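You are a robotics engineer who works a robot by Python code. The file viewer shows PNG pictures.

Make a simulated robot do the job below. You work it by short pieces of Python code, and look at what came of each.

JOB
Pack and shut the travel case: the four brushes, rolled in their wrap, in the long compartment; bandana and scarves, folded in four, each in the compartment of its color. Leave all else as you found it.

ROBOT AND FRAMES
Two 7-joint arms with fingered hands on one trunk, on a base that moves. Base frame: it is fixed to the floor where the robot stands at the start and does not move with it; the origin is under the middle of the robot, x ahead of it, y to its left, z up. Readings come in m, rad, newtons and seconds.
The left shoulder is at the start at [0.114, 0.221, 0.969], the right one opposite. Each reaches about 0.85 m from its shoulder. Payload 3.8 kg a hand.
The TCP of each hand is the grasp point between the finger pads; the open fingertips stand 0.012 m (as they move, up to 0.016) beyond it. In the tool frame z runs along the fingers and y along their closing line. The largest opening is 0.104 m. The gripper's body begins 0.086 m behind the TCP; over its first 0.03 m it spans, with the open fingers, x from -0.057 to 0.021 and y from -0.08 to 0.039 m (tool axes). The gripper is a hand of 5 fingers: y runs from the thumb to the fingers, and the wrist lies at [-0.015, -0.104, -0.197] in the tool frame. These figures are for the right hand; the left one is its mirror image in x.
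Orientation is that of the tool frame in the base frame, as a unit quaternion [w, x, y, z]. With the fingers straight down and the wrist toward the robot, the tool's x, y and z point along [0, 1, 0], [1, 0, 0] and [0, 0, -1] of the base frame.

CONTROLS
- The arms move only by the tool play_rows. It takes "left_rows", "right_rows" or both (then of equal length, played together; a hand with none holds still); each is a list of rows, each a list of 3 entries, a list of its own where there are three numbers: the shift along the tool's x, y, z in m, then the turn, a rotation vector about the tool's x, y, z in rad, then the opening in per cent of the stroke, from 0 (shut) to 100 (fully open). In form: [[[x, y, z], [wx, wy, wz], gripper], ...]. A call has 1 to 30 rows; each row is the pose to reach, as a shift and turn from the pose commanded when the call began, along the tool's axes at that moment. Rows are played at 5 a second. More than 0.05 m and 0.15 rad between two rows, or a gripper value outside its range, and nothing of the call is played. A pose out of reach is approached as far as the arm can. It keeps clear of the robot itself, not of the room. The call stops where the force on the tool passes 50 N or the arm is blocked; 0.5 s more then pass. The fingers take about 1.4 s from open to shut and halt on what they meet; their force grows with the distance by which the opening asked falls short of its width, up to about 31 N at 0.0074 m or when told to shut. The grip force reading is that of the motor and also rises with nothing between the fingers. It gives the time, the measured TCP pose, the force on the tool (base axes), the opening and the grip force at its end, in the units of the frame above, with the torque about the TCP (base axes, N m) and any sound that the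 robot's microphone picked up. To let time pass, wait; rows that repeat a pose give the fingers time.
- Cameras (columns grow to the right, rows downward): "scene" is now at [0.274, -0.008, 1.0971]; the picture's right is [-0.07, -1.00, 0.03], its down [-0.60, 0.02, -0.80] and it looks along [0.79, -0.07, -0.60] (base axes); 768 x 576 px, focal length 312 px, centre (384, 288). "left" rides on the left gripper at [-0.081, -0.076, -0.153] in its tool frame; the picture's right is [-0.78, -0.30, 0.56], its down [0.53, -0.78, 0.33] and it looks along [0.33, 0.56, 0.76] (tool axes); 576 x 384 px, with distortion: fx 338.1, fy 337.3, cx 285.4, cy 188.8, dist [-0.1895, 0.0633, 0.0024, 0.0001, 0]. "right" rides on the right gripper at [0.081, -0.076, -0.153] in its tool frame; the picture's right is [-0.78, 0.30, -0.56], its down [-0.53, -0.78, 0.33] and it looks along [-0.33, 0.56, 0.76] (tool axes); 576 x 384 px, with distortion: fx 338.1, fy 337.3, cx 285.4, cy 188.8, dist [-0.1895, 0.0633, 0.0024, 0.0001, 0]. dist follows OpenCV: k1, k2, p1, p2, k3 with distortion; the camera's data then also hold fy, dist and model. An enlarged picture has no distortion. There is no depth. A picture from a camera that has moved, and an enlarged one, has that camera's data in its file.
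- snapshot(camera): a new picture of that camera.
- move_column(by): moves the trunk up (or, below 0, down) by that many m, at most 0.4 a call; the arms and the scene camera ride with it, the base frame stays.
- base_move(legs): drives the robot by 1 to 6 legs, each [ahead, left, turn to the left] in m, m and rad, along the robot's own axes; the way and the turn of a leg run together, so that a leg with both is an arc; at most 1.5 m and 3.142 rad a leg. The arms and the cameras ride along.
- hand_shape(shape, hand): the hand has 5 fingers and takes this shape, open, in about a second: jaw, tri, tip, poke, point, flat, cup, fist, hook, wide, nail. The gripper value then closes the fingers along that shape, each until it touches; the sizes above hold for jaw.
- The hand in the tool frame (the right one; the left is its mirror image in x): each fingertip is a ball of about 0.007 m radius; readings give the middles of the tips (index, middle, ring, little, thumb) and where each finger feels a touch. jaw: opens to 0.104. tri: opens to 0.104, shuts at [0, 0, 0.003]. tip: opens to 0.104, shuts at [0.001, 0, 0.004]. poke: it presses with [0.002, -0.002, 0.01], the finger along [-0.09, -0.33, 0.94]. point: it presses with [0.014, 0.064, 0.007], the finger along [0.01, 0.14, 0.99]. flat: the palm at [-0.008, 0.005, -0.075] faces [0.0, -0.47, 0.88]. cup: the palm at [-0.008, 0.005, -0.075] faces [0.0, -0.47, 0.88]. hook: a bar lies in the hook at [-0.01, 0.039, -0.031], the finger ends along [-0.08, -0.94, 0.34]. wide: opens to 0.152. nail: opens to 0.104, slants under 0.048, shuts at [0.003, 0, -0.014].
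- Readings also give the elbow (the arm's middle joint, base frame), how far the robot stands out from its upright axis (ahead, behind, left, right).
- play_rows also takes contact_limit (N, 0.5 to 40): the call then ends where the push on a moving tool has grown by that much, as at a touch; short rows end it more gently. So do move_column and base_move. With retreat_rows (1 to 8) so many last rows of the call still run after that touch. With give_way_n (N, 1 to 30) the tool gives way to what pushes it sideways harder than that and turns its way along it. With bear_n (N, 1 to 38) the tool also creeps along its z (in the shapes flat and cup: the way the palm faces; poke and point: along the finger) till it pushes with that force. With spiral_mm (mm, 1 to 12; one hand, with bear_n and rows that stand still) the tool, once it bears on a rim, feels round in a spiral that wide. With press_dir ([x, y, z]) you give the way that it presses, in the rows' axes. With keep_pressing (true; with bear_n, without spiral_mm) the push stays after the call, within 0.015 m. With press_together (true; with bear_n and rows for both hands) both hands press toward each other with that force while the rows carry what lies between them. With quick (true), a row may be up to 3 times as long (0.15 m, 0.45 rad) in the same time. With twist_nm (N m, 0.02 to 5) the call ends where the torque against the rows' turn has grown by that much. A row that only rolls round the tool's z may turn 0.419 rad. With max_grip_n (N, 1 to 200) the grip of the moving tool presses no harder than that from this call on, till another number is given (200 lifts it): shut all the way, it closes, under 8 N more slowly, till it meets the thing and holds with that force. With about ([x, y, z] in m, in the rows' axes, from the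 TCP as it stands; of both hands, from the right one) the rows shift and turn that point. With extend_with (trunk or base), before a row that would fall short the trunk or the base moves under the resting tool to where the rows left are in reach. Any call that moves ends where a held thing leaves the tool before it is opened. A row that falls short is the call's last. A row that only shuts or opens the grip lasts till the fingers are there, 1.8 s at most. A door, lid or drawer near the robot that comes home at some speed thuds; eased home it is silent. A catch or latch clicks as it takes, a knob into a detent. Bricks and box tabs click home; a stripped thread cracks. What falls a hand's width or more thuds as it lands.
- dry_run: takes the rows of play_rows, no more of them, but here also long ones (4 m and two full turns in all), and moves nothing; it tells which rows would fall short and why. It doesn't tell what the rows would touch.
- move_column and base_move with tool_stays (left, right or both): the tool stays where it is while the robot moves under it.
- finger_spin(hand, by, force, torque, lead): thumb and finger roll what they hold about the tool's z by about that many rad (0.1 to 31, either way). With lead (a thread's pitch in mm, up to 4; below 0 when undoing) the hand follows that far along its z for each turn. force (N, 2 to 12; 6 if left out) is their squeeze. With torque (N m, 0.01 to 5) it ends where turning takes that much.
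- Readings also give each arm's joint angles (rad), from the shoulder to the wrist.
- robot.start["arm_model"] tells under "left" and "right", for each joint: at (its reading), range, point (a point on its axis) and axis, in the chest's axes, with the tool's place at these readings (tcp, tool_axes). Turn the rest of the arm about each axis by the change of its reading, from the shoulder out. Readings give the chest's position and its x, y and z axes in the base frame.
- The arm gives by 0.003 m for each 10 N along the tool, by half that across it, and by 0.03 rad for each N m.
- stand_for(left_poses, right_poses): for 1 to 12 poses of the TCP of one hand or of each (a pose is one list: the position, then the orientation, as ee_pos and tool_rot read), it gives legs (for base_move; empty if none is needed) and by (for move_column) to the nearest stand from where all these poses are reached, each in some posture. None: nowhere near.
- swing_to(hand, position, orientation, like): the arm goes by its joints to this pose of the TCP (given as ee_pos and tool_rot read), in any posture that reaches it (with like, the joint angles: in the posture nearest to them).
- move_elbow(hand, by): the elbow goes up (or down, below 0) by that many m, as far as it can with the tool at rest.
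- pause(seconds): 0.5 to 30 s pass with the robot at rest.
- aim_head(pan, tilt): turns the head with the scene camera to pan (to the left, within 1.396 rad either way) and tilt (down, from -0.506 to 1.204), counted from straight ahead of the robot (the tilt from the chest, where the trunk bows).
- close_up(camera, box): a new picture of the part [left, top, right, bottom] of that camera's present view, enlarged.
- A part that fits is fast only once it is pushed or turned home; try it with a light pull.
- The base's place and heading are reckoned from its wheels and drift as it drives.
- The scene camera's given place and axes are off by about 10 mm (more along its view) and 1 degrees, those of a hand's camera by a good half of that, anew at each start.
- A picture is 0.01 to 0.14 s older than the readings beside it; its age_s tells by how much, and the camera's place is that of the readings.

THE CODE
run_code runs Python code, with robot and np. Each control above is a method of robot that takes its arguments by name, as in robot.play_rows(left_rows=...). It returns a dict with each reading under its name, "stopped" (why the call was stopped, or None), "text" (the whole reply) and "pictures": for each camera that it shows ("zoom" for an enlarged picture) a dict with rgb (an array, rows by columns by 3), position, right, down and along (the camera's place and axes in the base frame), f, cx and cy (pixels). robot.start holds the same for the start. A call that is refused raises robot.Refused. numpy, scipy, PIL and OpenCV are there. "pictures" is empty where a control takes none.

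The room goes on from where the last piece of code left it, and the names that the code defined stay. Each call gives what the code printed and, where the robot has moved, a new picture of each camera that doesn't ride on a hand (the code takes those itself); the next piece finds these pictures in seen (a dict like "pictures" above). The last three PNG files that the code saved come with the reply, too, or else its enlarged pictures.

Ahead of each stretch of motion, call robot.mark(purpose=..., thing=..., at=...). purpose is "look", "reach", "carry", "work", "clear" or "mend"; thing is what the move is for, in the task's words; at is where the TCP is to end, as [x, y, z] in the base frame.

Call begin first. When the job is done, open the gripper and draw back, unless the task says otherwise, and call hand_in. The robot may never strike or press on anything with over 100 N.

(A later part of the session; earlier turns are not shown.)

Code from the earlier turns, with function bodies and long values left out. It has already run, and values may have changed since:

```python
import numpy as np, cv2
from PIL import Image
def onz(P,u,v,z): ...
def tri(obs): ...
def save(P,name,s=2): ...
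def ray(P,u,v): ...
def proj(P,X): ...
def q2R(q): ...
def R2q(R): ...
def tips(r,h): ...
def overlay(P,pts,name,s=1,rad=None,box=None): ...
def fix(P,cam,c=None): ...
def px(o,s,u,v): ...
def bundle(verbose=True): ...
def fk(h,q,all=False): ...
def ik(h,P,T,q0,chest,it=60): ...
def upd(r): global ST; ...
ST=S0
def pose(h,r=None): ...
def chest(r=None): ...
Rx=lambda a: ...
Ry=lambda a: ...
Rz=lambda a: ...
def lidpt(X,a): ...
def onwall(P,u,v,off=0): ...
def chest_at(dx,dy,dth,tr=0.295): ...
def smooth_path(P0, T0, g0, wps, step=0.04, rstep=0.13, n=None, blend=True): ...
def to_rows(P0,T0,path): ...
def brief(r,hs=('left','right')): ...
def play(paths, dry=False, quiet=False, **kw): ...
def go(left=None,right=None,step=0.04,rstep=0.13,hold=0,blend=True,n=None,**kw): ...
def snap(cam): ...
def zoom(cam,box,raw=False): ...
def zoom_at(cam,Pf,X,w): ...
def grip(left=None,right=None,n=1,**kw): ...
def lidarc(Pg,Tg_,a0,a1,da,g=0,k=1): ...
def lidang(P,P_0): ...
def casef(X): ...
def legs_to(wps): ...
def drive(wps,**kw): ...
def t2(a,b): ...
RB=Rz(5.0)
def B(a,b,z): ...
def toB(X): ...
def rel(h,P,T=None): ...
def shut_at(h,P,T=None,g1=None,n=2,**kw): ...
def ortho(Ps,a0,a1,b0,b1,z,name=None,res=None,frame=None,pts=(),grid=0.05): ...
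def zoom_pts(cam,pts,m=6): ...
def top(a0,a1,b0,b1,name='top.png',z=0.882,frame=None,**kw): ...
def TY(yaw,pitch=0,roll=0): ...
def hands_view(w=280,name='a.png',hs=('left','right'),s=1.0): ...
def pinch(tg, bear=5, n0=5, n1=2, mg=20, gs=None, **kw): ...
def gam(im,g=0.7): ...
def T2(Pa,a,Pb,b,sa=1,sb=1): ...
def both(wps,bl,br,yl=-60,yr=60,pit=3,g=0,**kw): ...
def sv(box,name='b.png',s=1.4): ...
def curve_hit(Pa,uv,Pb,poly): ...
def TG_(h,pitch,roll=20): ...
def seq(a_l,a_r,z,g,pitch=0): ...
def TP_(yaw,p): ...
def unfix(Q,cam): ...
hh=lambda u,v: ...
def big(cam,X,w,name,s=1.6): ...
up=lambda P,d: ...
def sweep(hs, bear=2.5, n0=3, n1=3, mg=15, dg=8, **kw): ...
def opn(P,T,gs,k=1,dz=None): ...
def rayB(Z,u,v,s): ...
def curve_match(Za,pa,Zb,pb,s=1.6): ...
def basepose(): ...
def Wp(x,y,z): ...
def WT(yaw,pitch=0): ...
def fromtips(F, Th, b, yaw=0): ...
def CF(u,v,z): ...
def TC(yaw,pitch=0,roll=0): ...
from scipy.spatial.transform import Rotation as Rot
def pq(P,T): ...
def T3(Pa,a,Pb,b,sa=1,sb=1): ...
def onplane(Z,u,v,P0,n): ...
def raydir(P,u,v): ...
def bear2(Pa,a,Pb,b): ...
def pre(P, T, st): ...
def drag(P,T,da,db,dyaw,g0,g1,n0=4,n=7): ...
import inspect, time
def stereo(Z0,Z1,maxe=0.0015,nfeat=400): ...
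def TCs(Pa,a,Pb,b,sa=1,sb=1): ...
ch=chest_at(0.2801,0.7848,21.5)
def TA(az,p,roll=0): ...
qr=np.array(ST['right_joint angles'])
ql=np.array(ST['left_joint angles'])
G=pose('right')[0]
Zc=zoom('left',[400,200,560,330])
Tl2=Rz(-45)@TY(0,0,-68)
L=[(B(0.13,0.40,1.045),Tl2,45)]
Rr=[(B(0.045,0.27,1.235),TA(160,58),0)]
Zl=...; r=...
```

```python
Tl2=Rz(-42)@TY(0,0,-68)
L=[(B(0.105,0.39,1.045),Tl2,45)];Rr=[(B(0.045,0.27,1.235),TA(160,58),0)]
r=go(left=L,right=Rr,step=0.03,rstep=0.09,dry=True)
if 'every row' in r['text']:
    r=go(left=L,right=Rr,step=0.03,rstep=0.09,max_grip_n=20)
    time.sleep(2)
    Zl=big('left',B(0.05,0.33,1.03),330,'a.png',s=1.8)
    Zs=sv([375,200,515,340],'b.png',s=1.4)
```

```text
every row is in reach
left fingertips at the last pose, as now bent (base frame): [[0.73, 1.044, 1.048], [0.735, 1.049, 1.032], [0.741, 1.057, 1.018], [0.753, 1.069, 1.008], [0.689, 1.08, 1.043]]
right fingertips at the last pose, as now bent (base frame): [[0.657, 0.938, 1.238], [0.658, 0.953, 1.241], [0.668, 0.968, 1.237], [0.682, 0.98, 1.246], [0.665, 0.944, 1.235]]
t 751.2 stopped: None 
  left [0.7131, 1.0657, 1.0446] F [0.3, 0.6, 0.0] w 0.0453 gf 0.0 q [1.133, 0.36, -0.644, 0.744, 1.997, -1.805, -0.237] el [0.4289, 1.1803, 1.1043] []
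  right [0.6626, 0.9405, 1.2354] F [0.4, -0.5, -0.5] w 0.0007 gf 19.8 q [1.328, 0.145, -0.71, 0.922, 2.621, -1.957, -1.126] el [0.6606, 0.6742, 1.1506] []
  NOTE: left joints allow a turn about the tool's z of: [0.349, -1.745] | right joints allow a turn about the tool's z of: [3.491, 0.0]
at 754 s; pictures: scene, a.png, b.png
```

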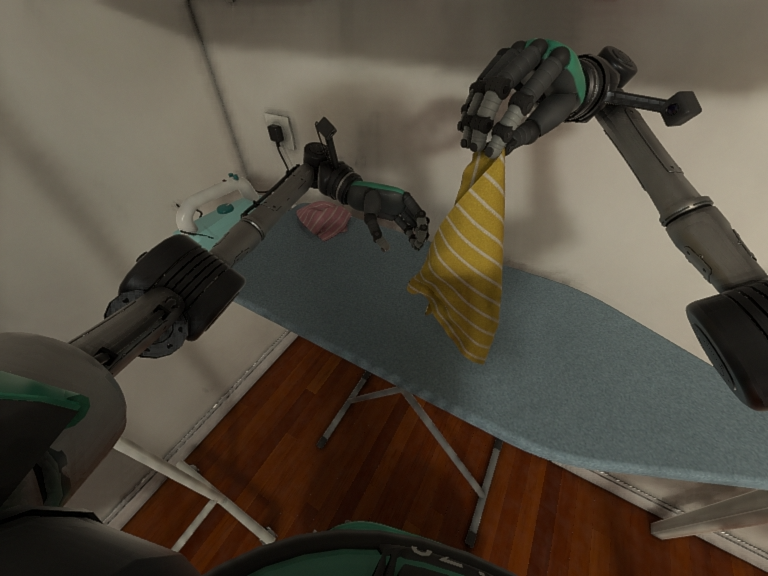

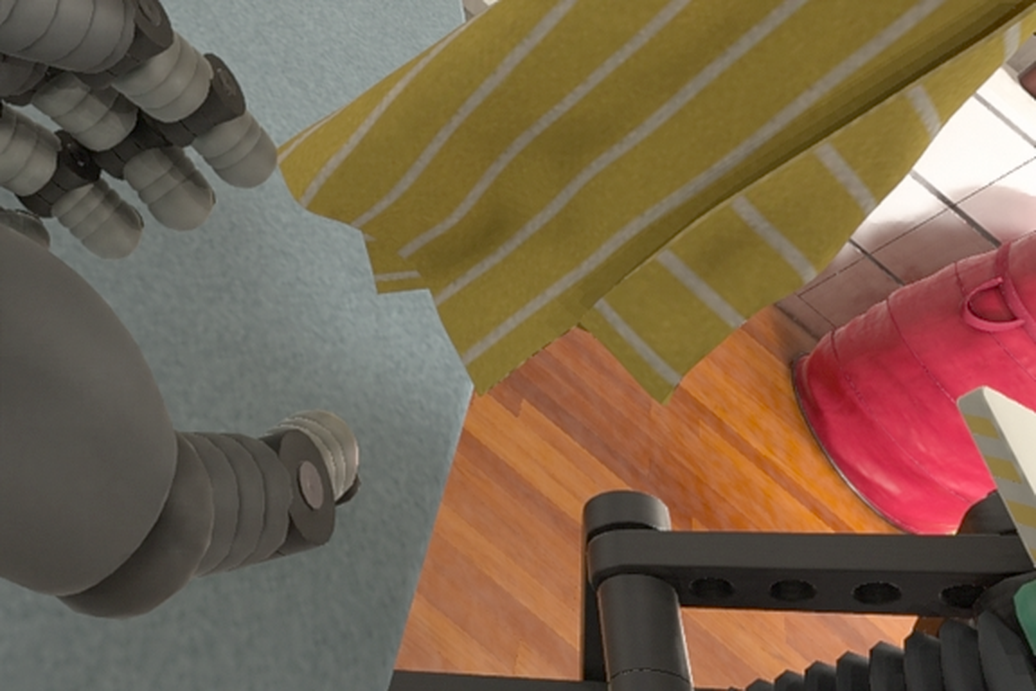

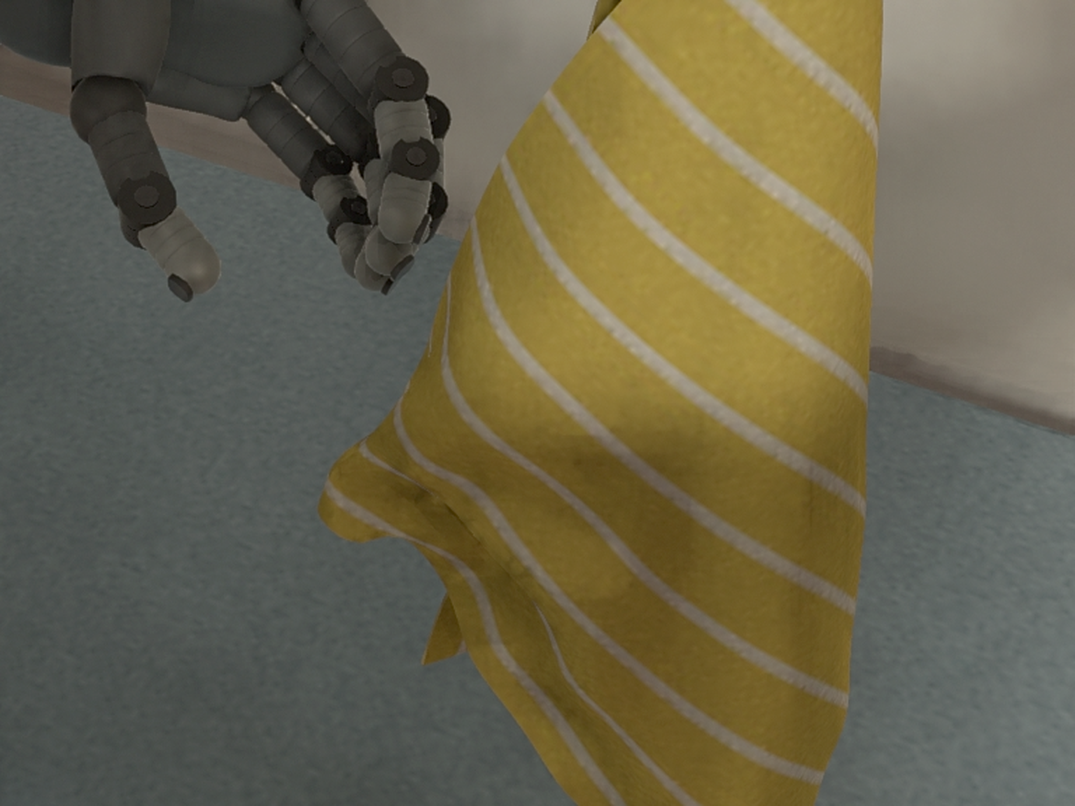

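```python
for k,(a,b) in {'bump':((335,535),(663,403)),'s1':((327,483),(679,381)),'s2':((362,444),(742,322)),'s3':((400,402),(812,278)),'c4':((424,665),(480,393)),'c2':((424,665),(379,294))}.items(): print(k,T2(Zs,a,Zl,b,1.4,1.8))
G=pose('right')[0]
for uv in [(580,327),(598,303),(660,250),(735,197),(822,145)]:
    o,d=ray(Zl,uv[0]/1.8,uv[1]/1.8);print(uv,[(np.round(toB(o+d*t),3).tolist(),round(float(np.linalg.norm(o+d*t-G)),3)) for t in (0.24,0.25,0.26,0.27)])
print(toB(Zl['position']))
```

```text
bump (array([0.005 , 0.3278, 1.0448]), [array([ 0.2, -0.1]), array([0. , 0.2])])
s1 (array([0.0104, 0.3327, 1.0556]), [array([ 1.6, -0.8]), array([0.3, 1.5])])
s2 (array([0.0098, 0.324 , 1.0733]), [array([ 2.3, -1.3]), array([0.4, 2.1])])
s3 (array([0.0078, 0.3163, 1.0903]), [array([-2.3,  1.4]), array([-0.4, -2. ])])
c4 (array([0.0226, 0.3074, 0.9899]), [array([ 1.2, -0.6]), array([0.1, 0.9])])
c2 (array([0.05  , 0.3042, 0.9764]), [array([ 36.6, -22.8]), array([ 4.4, 30.2])])
(580, 327) [([0.036, 0.334, 1.05], 0.196), ([0.032, 0.326, 1.045], 0.199), ([0.028, 0.318, 1.04], 0.202), ([0.025, 0.311, 1.034], 0.206)]
(598, 303) [([0.036, 0.33, 1.056], 0.189), ([0.032, 0.322, 1.051], 0.192), ([0.029, 0.314, 1.046], 0.195), ([0.025, 0.306, 1.041], 0.198)]
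(660, 250) [([0.034, 0.321, 1.073], 0.17), ([0.031, 0.312, 1.068], 0.173), ([0.027, 0.304, 1.064], 0.175), ([0.023, 0.296, 1.06], 0.179)]
(735, 197) [([0.031, 0.313, 1.091], 0.15), ([0.027, 0.305, 1.088], 0.152), ([0.024, 0.296, 1.084], 0.154), ([0.02, 0.288, 1.081], 0.157)]
(822, 145) [([0.027, 0.308, 1.111], 0.13), ([0.023, 0.299, 1.109], 0.131), ([0.019, 0.29, 1.106], 0.133), ([0.015, 0.281, 1.103], 0.136)]
[0.1231 0.5177 1.1768]
at 754 s; pictures: none, as the robot has not moved
```

```python
Tl3=Rz(-54)@TY(0,0,-70)
Pg=B(0.010,0.325,1.062)
L=[(Pg-0.05*Tl3[:,2],Tl3,42),(Pg,Tl3,42)]
r=go(left=L,step=0.015,rstep=0.09,dry=True)
if 'every row' in r['text']:
    r=go(left=L,step=0.015,rstep=0.09)
    Zl=big('left',Pg,330,'a.png',s=1.8)
    Zs=sv([375,230,495,340],'b.png',s=1.4)
```

```text
every row is in reach
left fingertips at the last pose, as now bent (base frame): [[0.639, 0.964, 1.065], [0.644, 0.968, 1.049], [0.652, 0.973, 1.035], [0.666, 0.983, 1.025], [0.602, 1.012, 1.06]]
t 756.5 stopped: None 
  left [0.6233, 0.9896, 1.0601] F [-0.4, 0.5, 0.7] w 0.0439 gf 0.0 q [0.874, 0.485, -0.632, 1.356, 2.115, -1.745, -0.007] el [0.3788, 1.1946, 1.0555] []
  NOTE: left joints allow a turn about the tool's z of: [0.873, -2.443]
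at 757 s; pictures: scene, a.png, b.png
```

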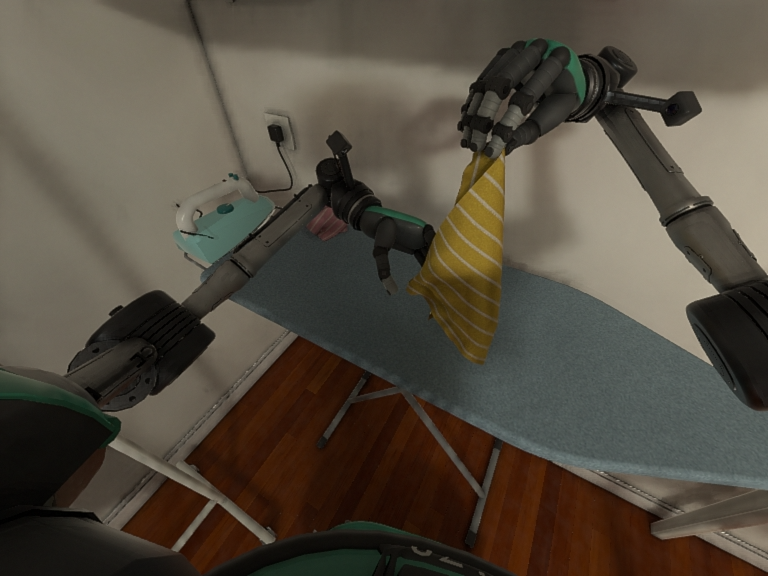

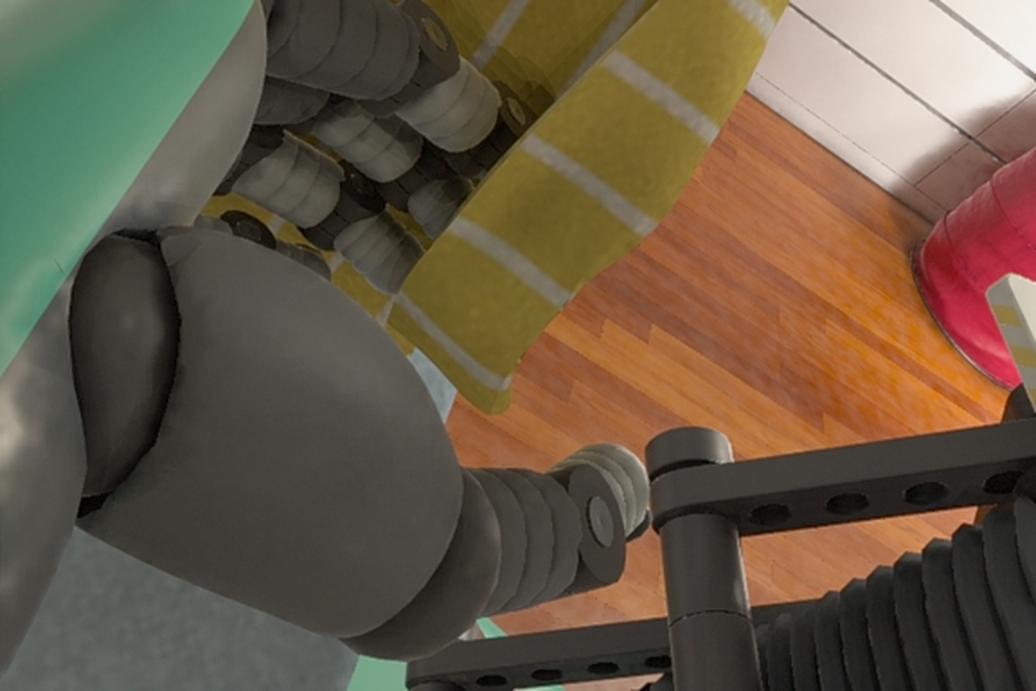

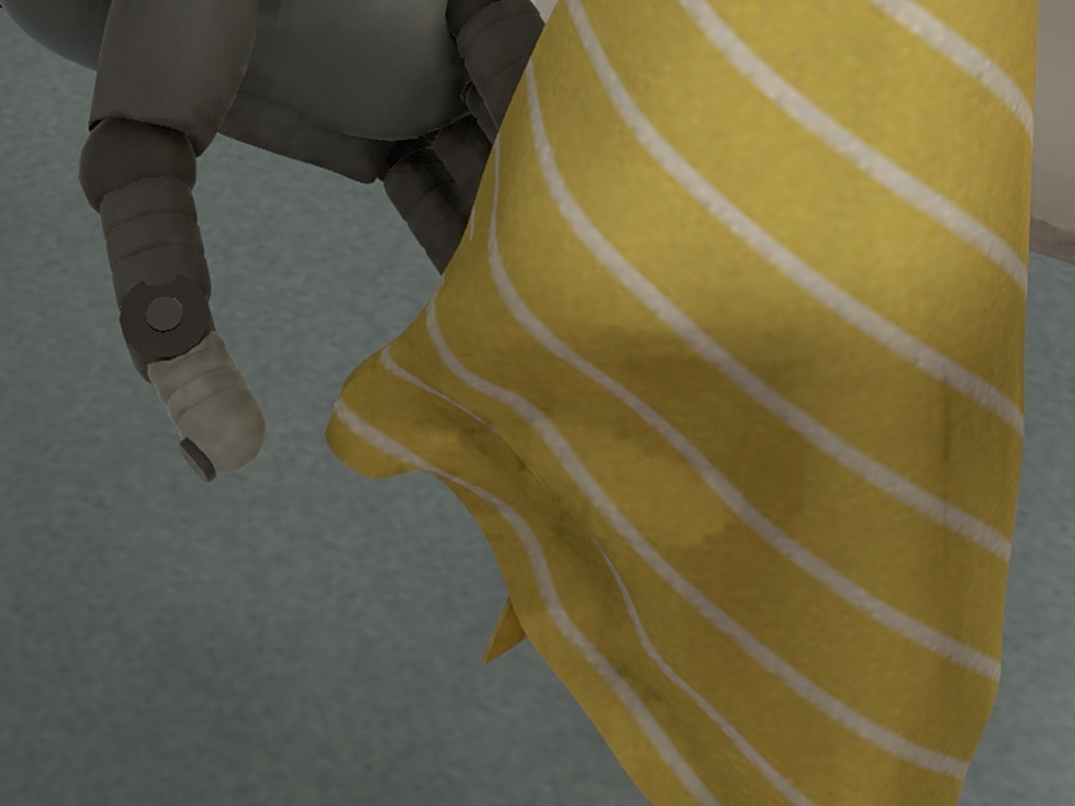

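```python
r=play({'left':[(Pg,Tl3,g) for g in (32,22,14,6,0,0,0)]},max_grip_n=12)
r=grip(left=0,n=1,max_grip_n=12)
Zl=big('left',Pg,330,'a.png',s=1.8)
Zs=sv([375,230,495,340],'b.png',s=1.4)
```

```text
t 760.1 stopped: None 
  left [0.6239, 0.9908, 1.0622] F [0.4, -0.4, -0.5] w 0.0082 gf 11.5 q [0.883, 0.48, -0.634, 1.342, 2.115, -1.752, -0.009] el [0.3737, 1.1913, 1.0558] []
  NOTE: left joints allow a turn about the tool's z of: [0.873, -2.443]
t 760.9 stopped: None 
  left [0.6239, 0.9908, 1.0622] F [-0.1, -0.1, -0.2] w 0.0064 gf 12.5 q [0.883, 0.48, -0.634, 1.342, 2.115, -1.752, -0.009] el [0.3737, 1.1913, 1.0558] []
  NOTE: left joints allow a turn about the tool's z of: [0.873, -2.443]
at 761 s; pictures: scene, a.png, b.png
```

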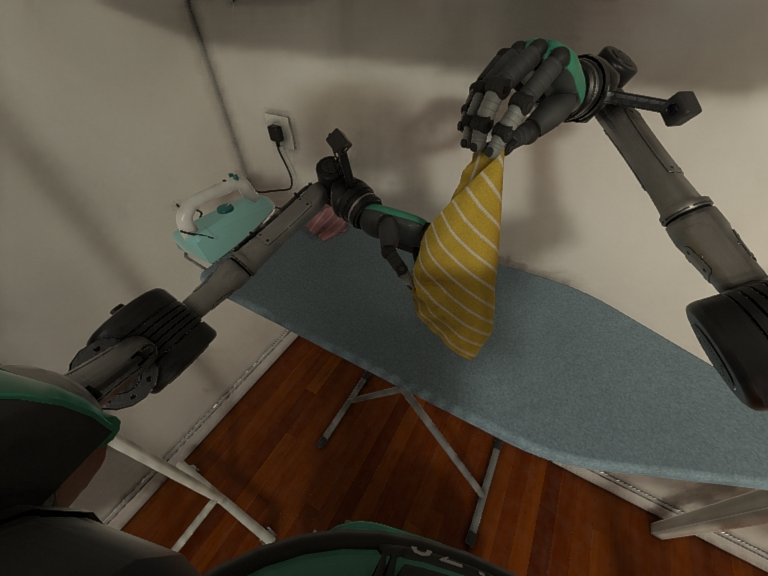

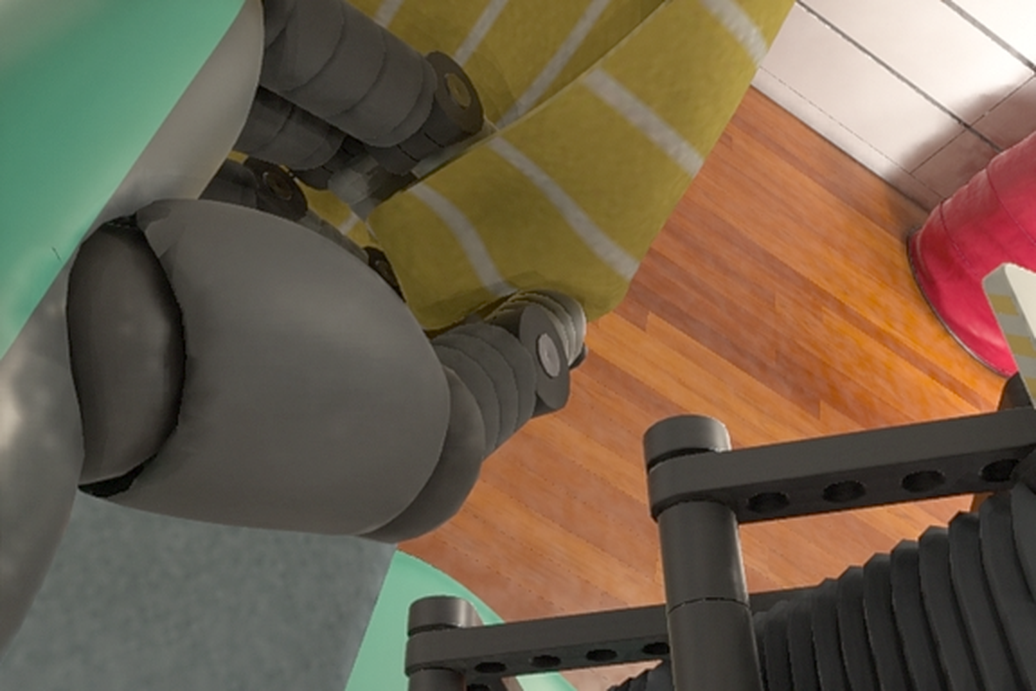

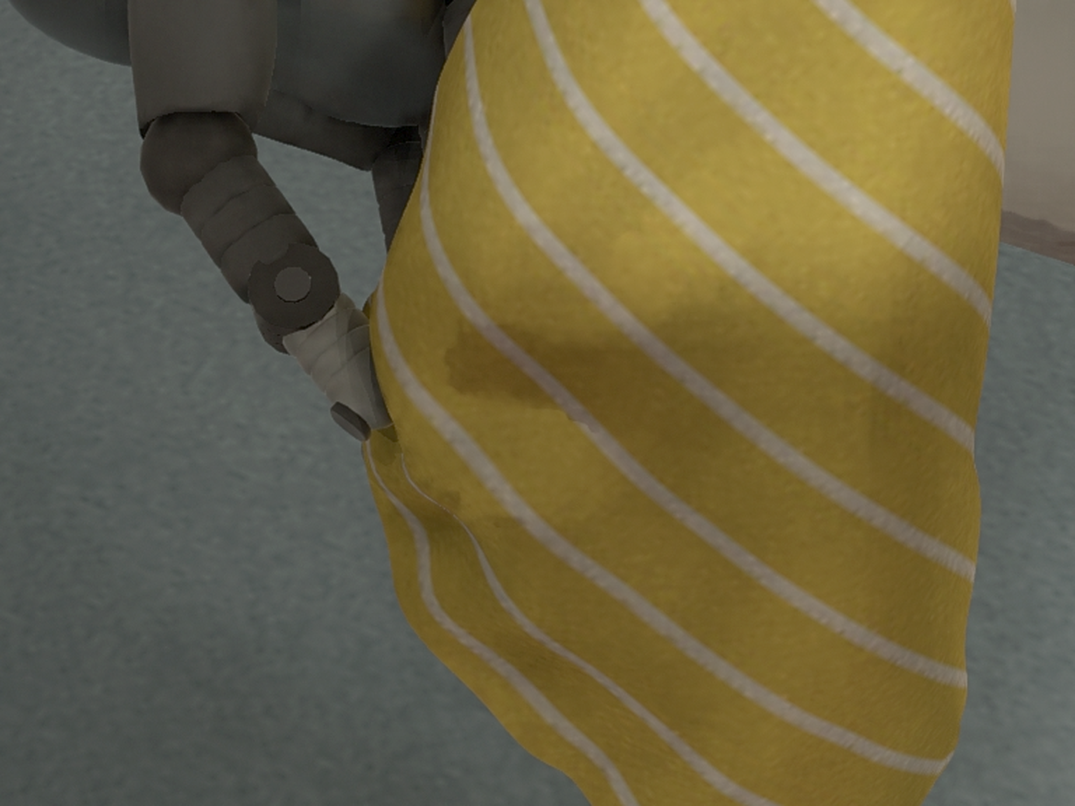

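```python
from scipy.spatial.transform import Slerp
def sl(T0,T1,s): return Slerp([0,1],Rot.from_matrix([T0,T1]))(s).as_matrix()
robot.mark(purpose='work',thing='yellow scarf',at=[float(v) for v in B(0.065,0.28,0.902)])
Lp=[];Rp=[];N=28
v0=np.array([-0.035,0.055,-0.173]);v1=np.array([0,0.176,-0.012])
for i in range(1,N+1):
    t=i/N;s=t*t*(3-2*t)*0.3+t*0.7
    Pr=np.array([0.045,0.27,1.235])*(1-s)+np.array([0.25,0.28,1.165])*s
    v=v0*(1-s)+v1*s;v*=(0.184*(1-s)+0.176*s)/np.linalg.norm(v)
    Lp.append((B(*(Pr+v)),sl(Tl3,TY(-18,33),min(1,s*1.15)),0));Rp.append((B(*Pr),TA(160*(1-s),58-25*s,20*s),0))
print(np.round(TA(0,33,20)-TY(20,33),3).max())
r=play({'left':Lp,'right':Rp},dry=True)
if 'every row' in r['text']:
    r=play({'left':Lp,'right':Rp},max_grip_n=15)
    Zs=sv([340,110,560,310],'b.png',s=1.4)
    hands_view(w=560,name='a.png')
```

```text
0.0
every row is in reach
left fingertips at the last pose, as now bent (base frame): [[0.862, 1.135, 1.152], [0.864, 1.152, 1.155], [0.864, 1.169, 1.158], [0.862, 1.182, 1.173], [0.852, 1.143, 1.15]]
right fingertips at the last pose, as now bent (base frame): [[0.871, 0.972, 1.165], [0.88, 0.96, 1.169], [0.879, 0.942, 1.171], [0.879, 0.928, 1.186], [0.867, 0.962, 1.166]]
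t 767.3 stopped: None 
  left [0.8547, 1.1429, 1.1525] F [1.7, 0.1, 0.7] w 0.0026 gf 14.9 q [1.121, 0.62, -0.688, 1.606, 0.894, -0.915, 0.019] el [0.379, 1.229, 1.1125] []
  right [0.8675, 0.9662, 1.1658] F [-0.6, 0.7, -0.2] w 0.0 gf 14.6 q [1.353, 0.442, -1.066, 1.794, 0.255, -1.499, 0.888] el [0.6748, 0.5983, 1.1542] []
  NOTE: left joints allow a turn about the tool's z of: [1.745, -2.967] | right joints allow a turn about the tool's z of: [1.396, -2.793]
at 768 s; pictures: scene, b.png, a.png
```

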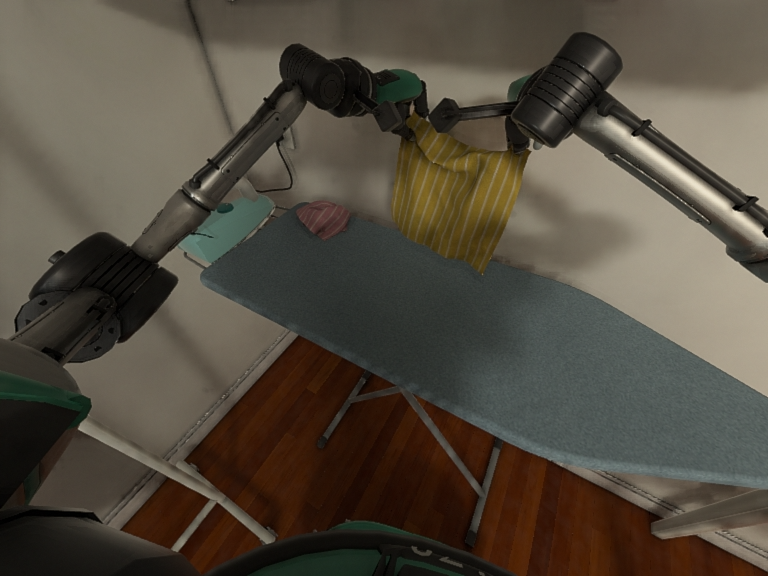

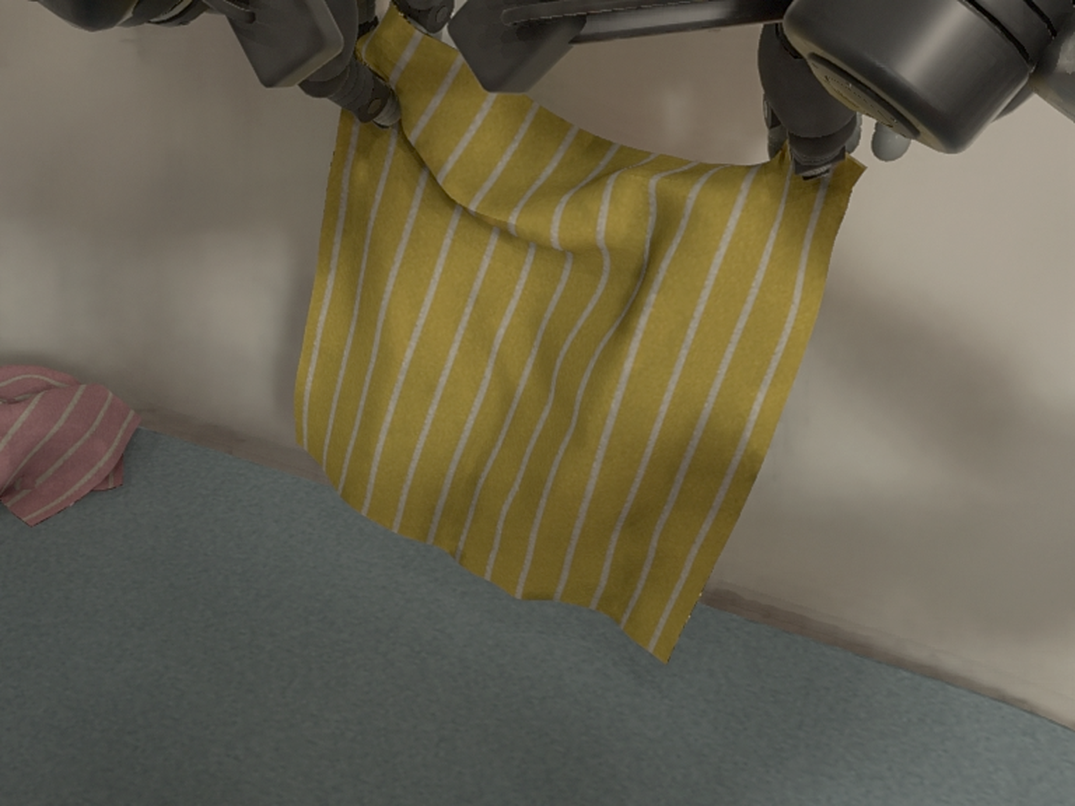

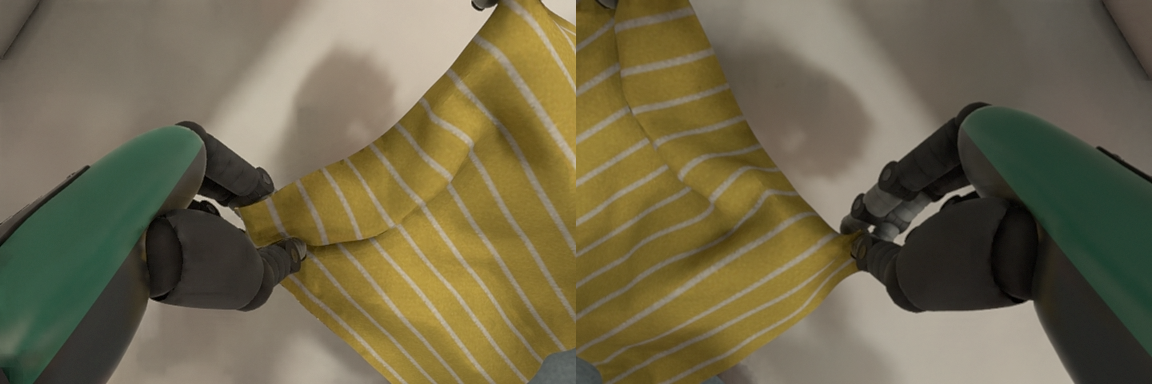

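```python
L=[(B(0.25,0.478,1.145),TY(-10,32),0)];Rr=[(B(0.25,0.272,1.158),TY(14,32),0)]
r=go(left=L,right=Rr,step=0.01,rstep=0.1,max_grip_n=20)
Zs=sv([340,110,560,310],'b.png',s=1.4)
hands_view(w=560,name='a.png')
```

```text
t 769.7 stopped: None 
  left [0.8506, 1.1628, 1.1428] F [-0.1, 0.3, -0.7] w 0.0 gf 19.5 q [1.073, 0.637, -0.658, 1.632, 0.791, -0.923, 0.173] el [0.3692, 1.2324, 1.1069] []
  right [0.8685, 0.9595, 1.1587] F [-0.2, 0.8, 0.4] w 0.0 gf 20.4 q [1.33, 0.429, -1.063, 1.794, 0.204, -1.562, 0.972] el [0.6745, 0.599, 1.1475] []
  NOTE: left joints allow a turn about the tool's z of: [1.745, -2.793] | right joints allow a turn about the tool's z of: [0.873, -2.793]
at 772 s; pictures: scene, b.png, a.png
```

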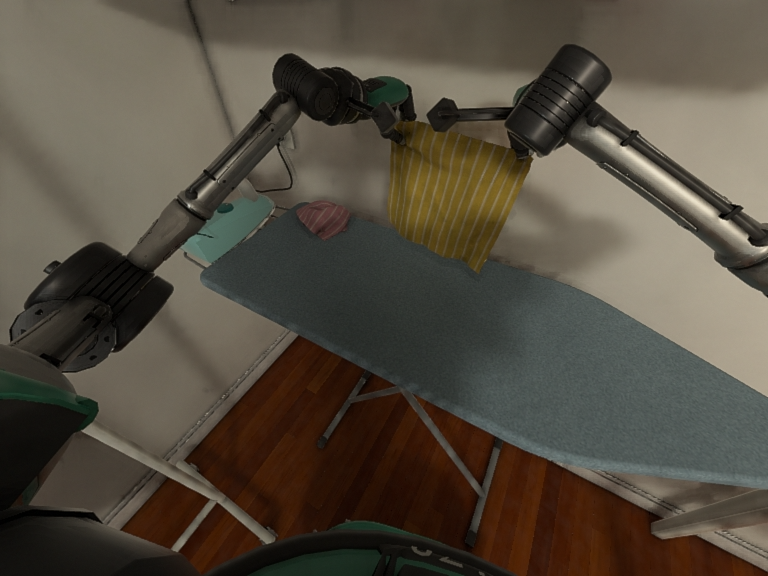

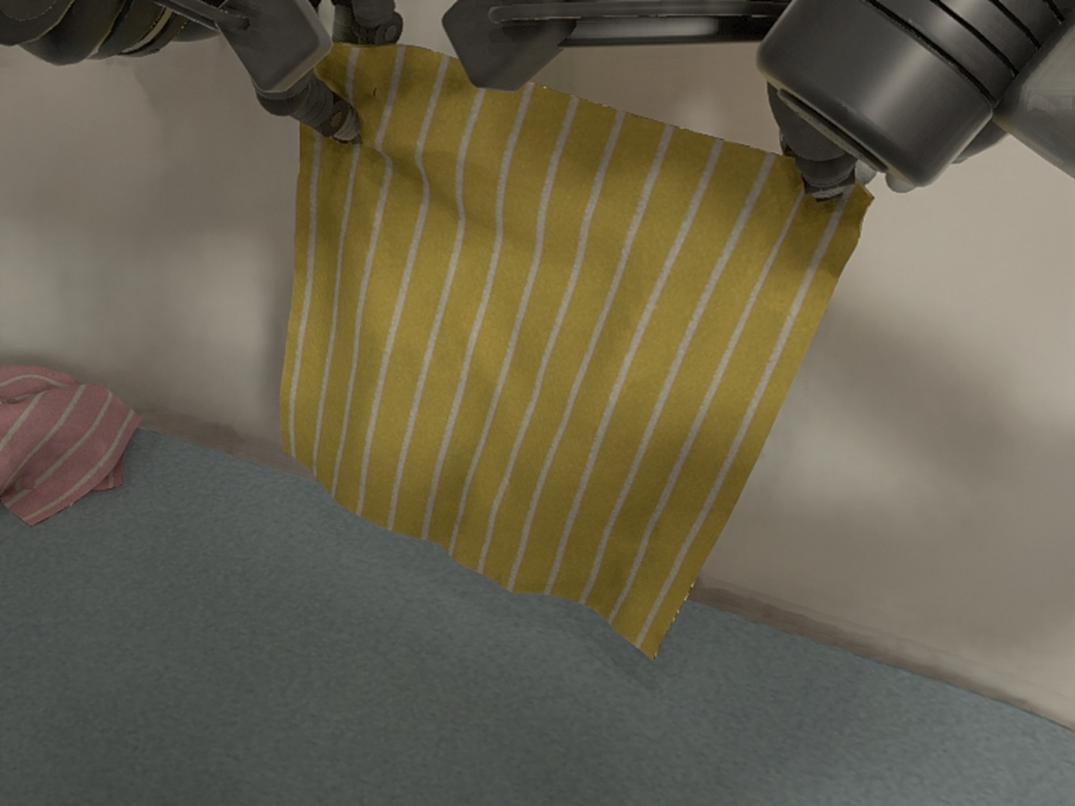

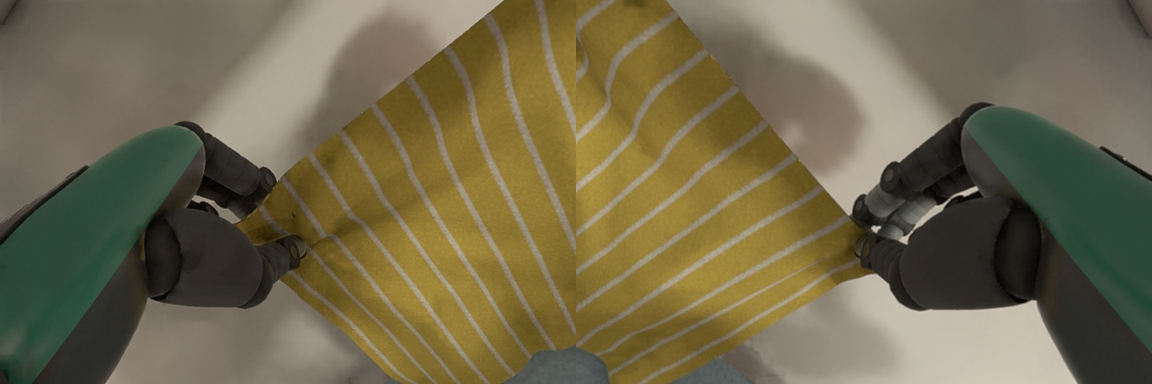

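```python
def ona(P,u,v,a):
    o,d=ray(P,u,v);o2=toB(o);d2=RB.T@d;return np.round(o2+d2*(a-o2[0])/d2[0],3)
for k,uv in {'BR':(655,660),'BL':(283,448),'Bmid':(450,556),'TR':(873,198),'TL':(325,45),'Tmid':(620,112),'shadowBR':(662,692)}.items(): print(k,[ona(Zs,uv[0]/1.4,uv[1]/1.4,a).tolist() for a in (0.24,0.255,0.27)])
```

```text
BR [[0.24, 0.282, 0.91], [0.255, 0.284, 0.897], [0.27, 0.287, 0.883]]
BL [[0.24, 0.504, 0.965], [0.255, 0.513, 0.953], [0.27, 0.522, 0.942]]
Bmid [[0.24, 0.4, 0.931], [0.255, 0.406, 0.918], [0.27, 0.412, 0.906]]
TR [[0.24, 0.251, 1.156], [0.255, 0.253, 1.15], [0.27, 0.254, 1.144]]
TL [[0.24, 0.481, 1.173], [0.255, 0.49, 1.168], [0.27, 0.498, 1.162]]
Tmid [[0.24, 0.35, 1.169], [0.255, 0.355, 1.163], [0.27, 0.359, 1.158]]
shadowBR [[0.24, 0.274, 0.891], [0.255, 0.276, 0.877], [0.27, 0.278, 0.863]]
at 772 s; pictures: none, as the robot has not moved
```

```python
robot.mark(purpose='work',thing='yellow scarf',at=[float(v) for v in B(0.195,0.245,0.897)])
Rw=[(0.228,0.255,1.13,30),(0.19,0.245,1.112,30),(0.13,0.245,1.06,28),(0.075,0.245,1.005,24)]
Lw=[(0.228,0.457,1.102,30),(0.19,0.447,1.085,30),(0.13,0.447,1.033,28),(0.075,0.447,0.978,24)]
Rr=[(B(a,b,z),TY(12,p),0) for a,b,z,p in Rw];L=[(B(a,b,z),TY(-10,p),0) for a,b,z,p in Lw]
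Rr2=[(B(a,0.245,z),TY(12,p),0) for a,z,p in [(0.115,0.985,16),(0.155,0.952,8)]]
L2=[(B(a,0.447,z),TY(-10,p),0) for a,z,p in [(0.105,0.963,16),(0.135,0.94,8)]]
r=go(left=L+L2,right=Rr+Rr2,step=0.02,rstep=0.1,dry=True)
if 'every row' in r['text']:
    r=go(left=L,right=Rr,step=0.018,rstep=0.1,max_grip_n=20)
    r=go(left=L2,right=Rr2,step=0.018,rstep=0.1,max_grip_n=20)
    Zs=sv([330,190,560,350],'b.png',s=1.4)
    HV=hands_view(w=560,name='a.png')
```

```text
every row is in reach
left fingertips at the last pose, as now bent (base frame): [[0.745, 1.114, 0.939], [0.745, 1.133, 0.94], [0.742, 1.152, 0.943], [0.743, 1.165, 0.955], [0.737, 1.122, 0.941]]
right fingertips at the last pose, as now bent (base frame): [[0.778, 0.933, 0.948], [0.785, 0.913, 0.949], [0.785, 0.897, 0.951], [0.789, 0.883, 0.965], [0.776, 0.922, 0.951]]
t 775.3 stopped: None 
  left [0.6791, 1.1178, 0.979] F [-0.7, -0.1, 0.6] w 0.0 gf 19.4 q [0.401, 1.063, -0.559, 2.239, 0.527, -0.794, 0.559] el [0.2042, 1.262, 1.0806] []
  right [0.6962, 0.9148, 1.0045] F [-0.4, 0.0, 0.4] w 0.0 gf 20.2 q [0.977, 0.513, -1.292, 2.278, -0.044, -1.864, 1.29] el [0.6317, 0.5595, 1.0616] []
  NOTE: left joints allow a turn about the tool's z of: [3.665, -1.92] | right joints allow a turn about the tool's z of: [0.175, -4.712]
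t 777.4 stopped: None 
  left [0.7386, 1.124, 0.941] F [-0.2, 0.0, 0.5] w 0.0 gf 19.9 q [0.744, 0.771, -0.74, 1.848, 0.768, -1.068, 0.305] el [0.3038, 1.2382, 1.0565] []
  right [0.7765, 0.9249, 0.9517] F [0.9, -0.6, 0.9] w 0.0 gf 20.4 q [0.965, 0.529, -1.108, 1.939, 0.304, -1.583, 1.173] el [0.6343, 0.5548, 1.0611] []
  NOTE: left joints allow a turn about the tool's z of: [2.967, -1.571] | right joints allow a turn about the tool's z of: [0.698, -4.014]
at 778 s; pictures: scene, b.png, a.png
```

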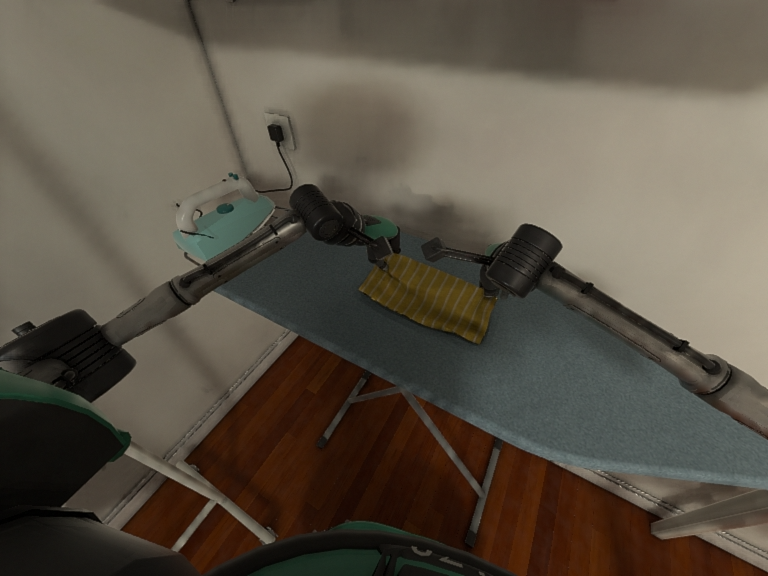

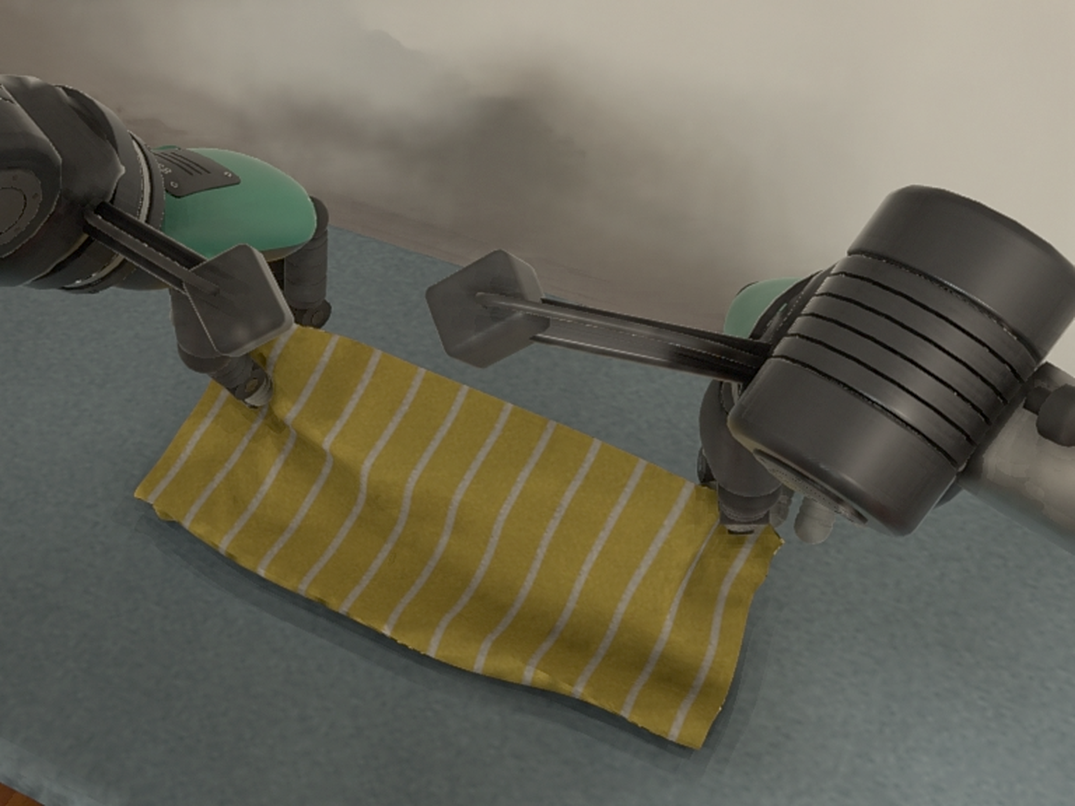

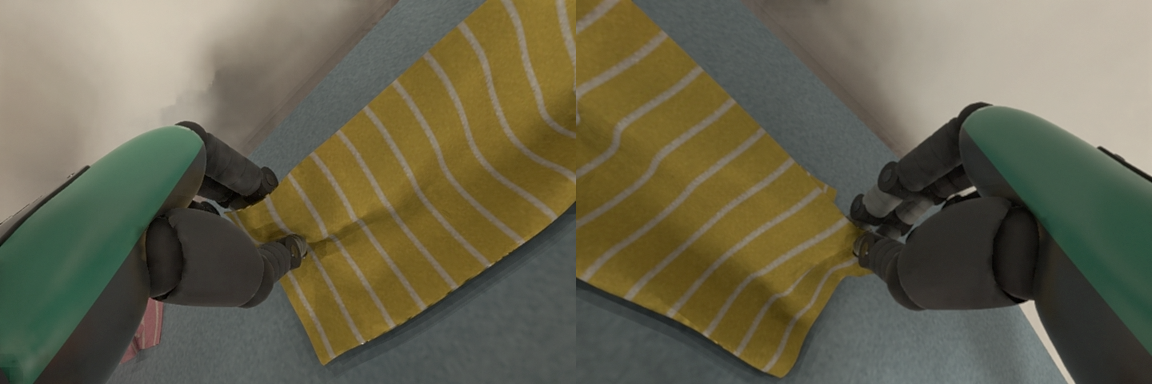

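```python
Zr=big('right',B(0.19,0.25,0.89),200,'a.png',s=1.6)
Zl=big('left',B(0.17,0.47,0.89),240,'c.png',s=1.6)
for k,uv in {'foldR':(700,748),'foldL':(137,495),'foldL2':(157,517),'foldM':(435,660)}.items(): print(k,[np.round(toB(onz(Zs,uv[0]/1.4,uv[1]/1.4,z)),3).tolist() for z in (0.885,0.895,0.905)])
Z=HV['right'];print(toB(onz(Z,838-576,190,0.882)),toB(onz(Z,783-576,375,0.89)))
Z=HV['left'];print(toB(onz(Z,326,365,0.9)))
```

```text
foldR [[0.093, 0.225, 0.885], [0.086, 0.224, 0.895], [0.078, 0.224, 0.905]]
foldL [[0.096, 0.488, 0.885], [0.089, 0.482, 0.895], [0.081, 0.476, 0.905]]
foldL2 [[0.09, 0.472, 0.885], [0.082, 0.467, 0.895], [0.075, 0.461, 0.905]]
foldM [[0.08, 0.331, 0.885], [0.073, 0.328, 0.895], [0.065, 0.326, 0.905]]
[0.2308 0.2579 0.882 ] [0.0928 0.2252 0.89  ]
[0.0845 0.476  0.9   ]
at 778 s; pictures: a.png, c.png
```

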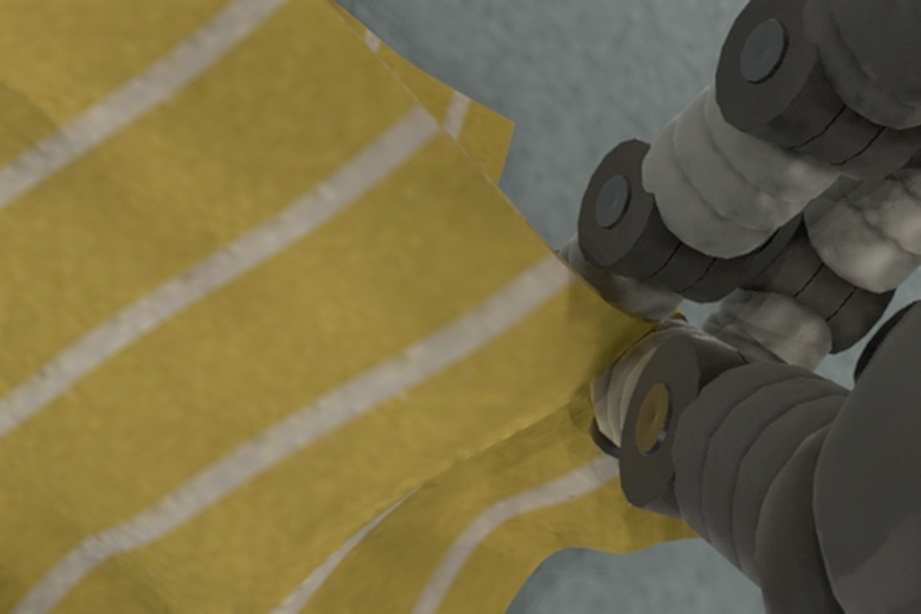

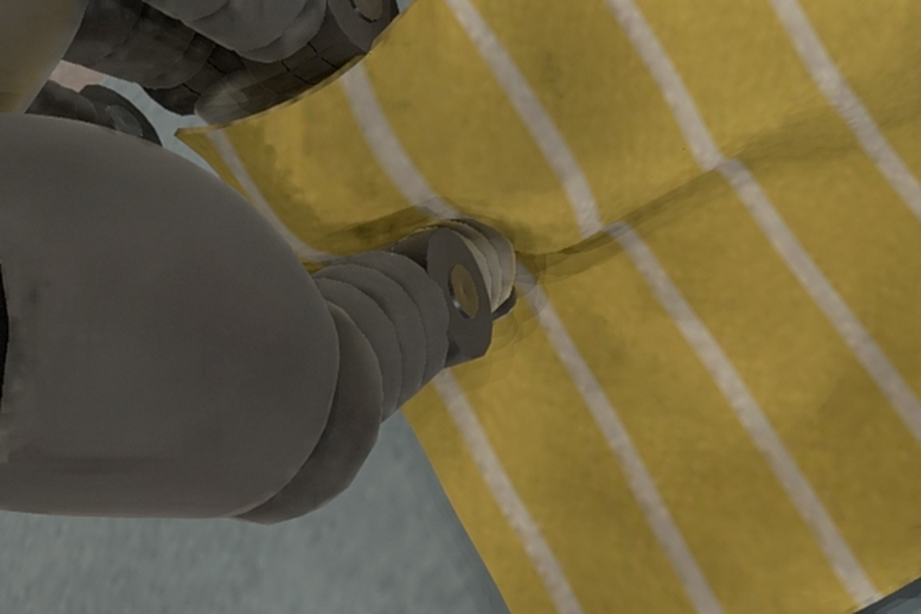

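```python
Rr=[(B(0.19,0.262,0.93),TY(12,2),0),(B(0.21,0.27,0.91),TY(12,-4),0)]
L=[(B(0.162,0.463,0.925),TY(-8,0),0),(B(0.18,0.47,0.908),TY(-6,-8),0)]
r=go(left=L,right=Rr,step=0.015,rstep=0.1,dry=True)
if 'every row' in r['text']:
    r=go(left=L,right=Rr,step=0.015,rstep=0.1,max_grip_n=20)
    Zs=sv([330,200,540,350],'b.png',s=1.4)
    Zr=big('right',B(0.2,0.3,0.89),400,'a.png',s=1.6)
    Zl=big('left',B(0.19,0.44,0.89),400,'c.png',s=1.6)
```

```text
every row is in reach
left fingertips at the last pose, as now bent (base frame): [[0.787, 1.14, 0.903], [0.786, 1.16, 0.904], [0.783, 1.178, 0.907], [0.787, 1.192, 0.919], [0.78, 1.148, 0.907]]
right fingertips at the last pose, as now bent (base frame): [[0.83, 0.963, 0.906], [0.837, 0.943, 0.906], [0.837, 0.927, 0.909], [0.844, 0.913, 0.922], [0.828, 0.952, 0.91]]
t 779.4 stopped: None 
  left [0.781, 1.1494, 0.9083] F [-1.0, 0.2, 0.9] w 0.0 gf 19.9 q [0.972, 0.529, -0.82, 1.368, 0.866, -1.258, 0.166] el [0.3827, 1.2066, 1.0689] []
  right [0.8285, 0.9517, 0.9109] F [-0.3, 0.1, 0.6] w 0.0 gf 20.3 q [1.03, 0.382, -1.065, 1.525, 0.501, -1.435, 1.011] el [0.6398, 0.6024, 1.0707] []
  NOTE: left joints allow a turn about the tool's z of: [1.047, -1.92] | right joints allow a turn about the tool's z of: [1.396, -1.92]
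at 779 s; pictures: scene, b.png, a.png, c.png
```

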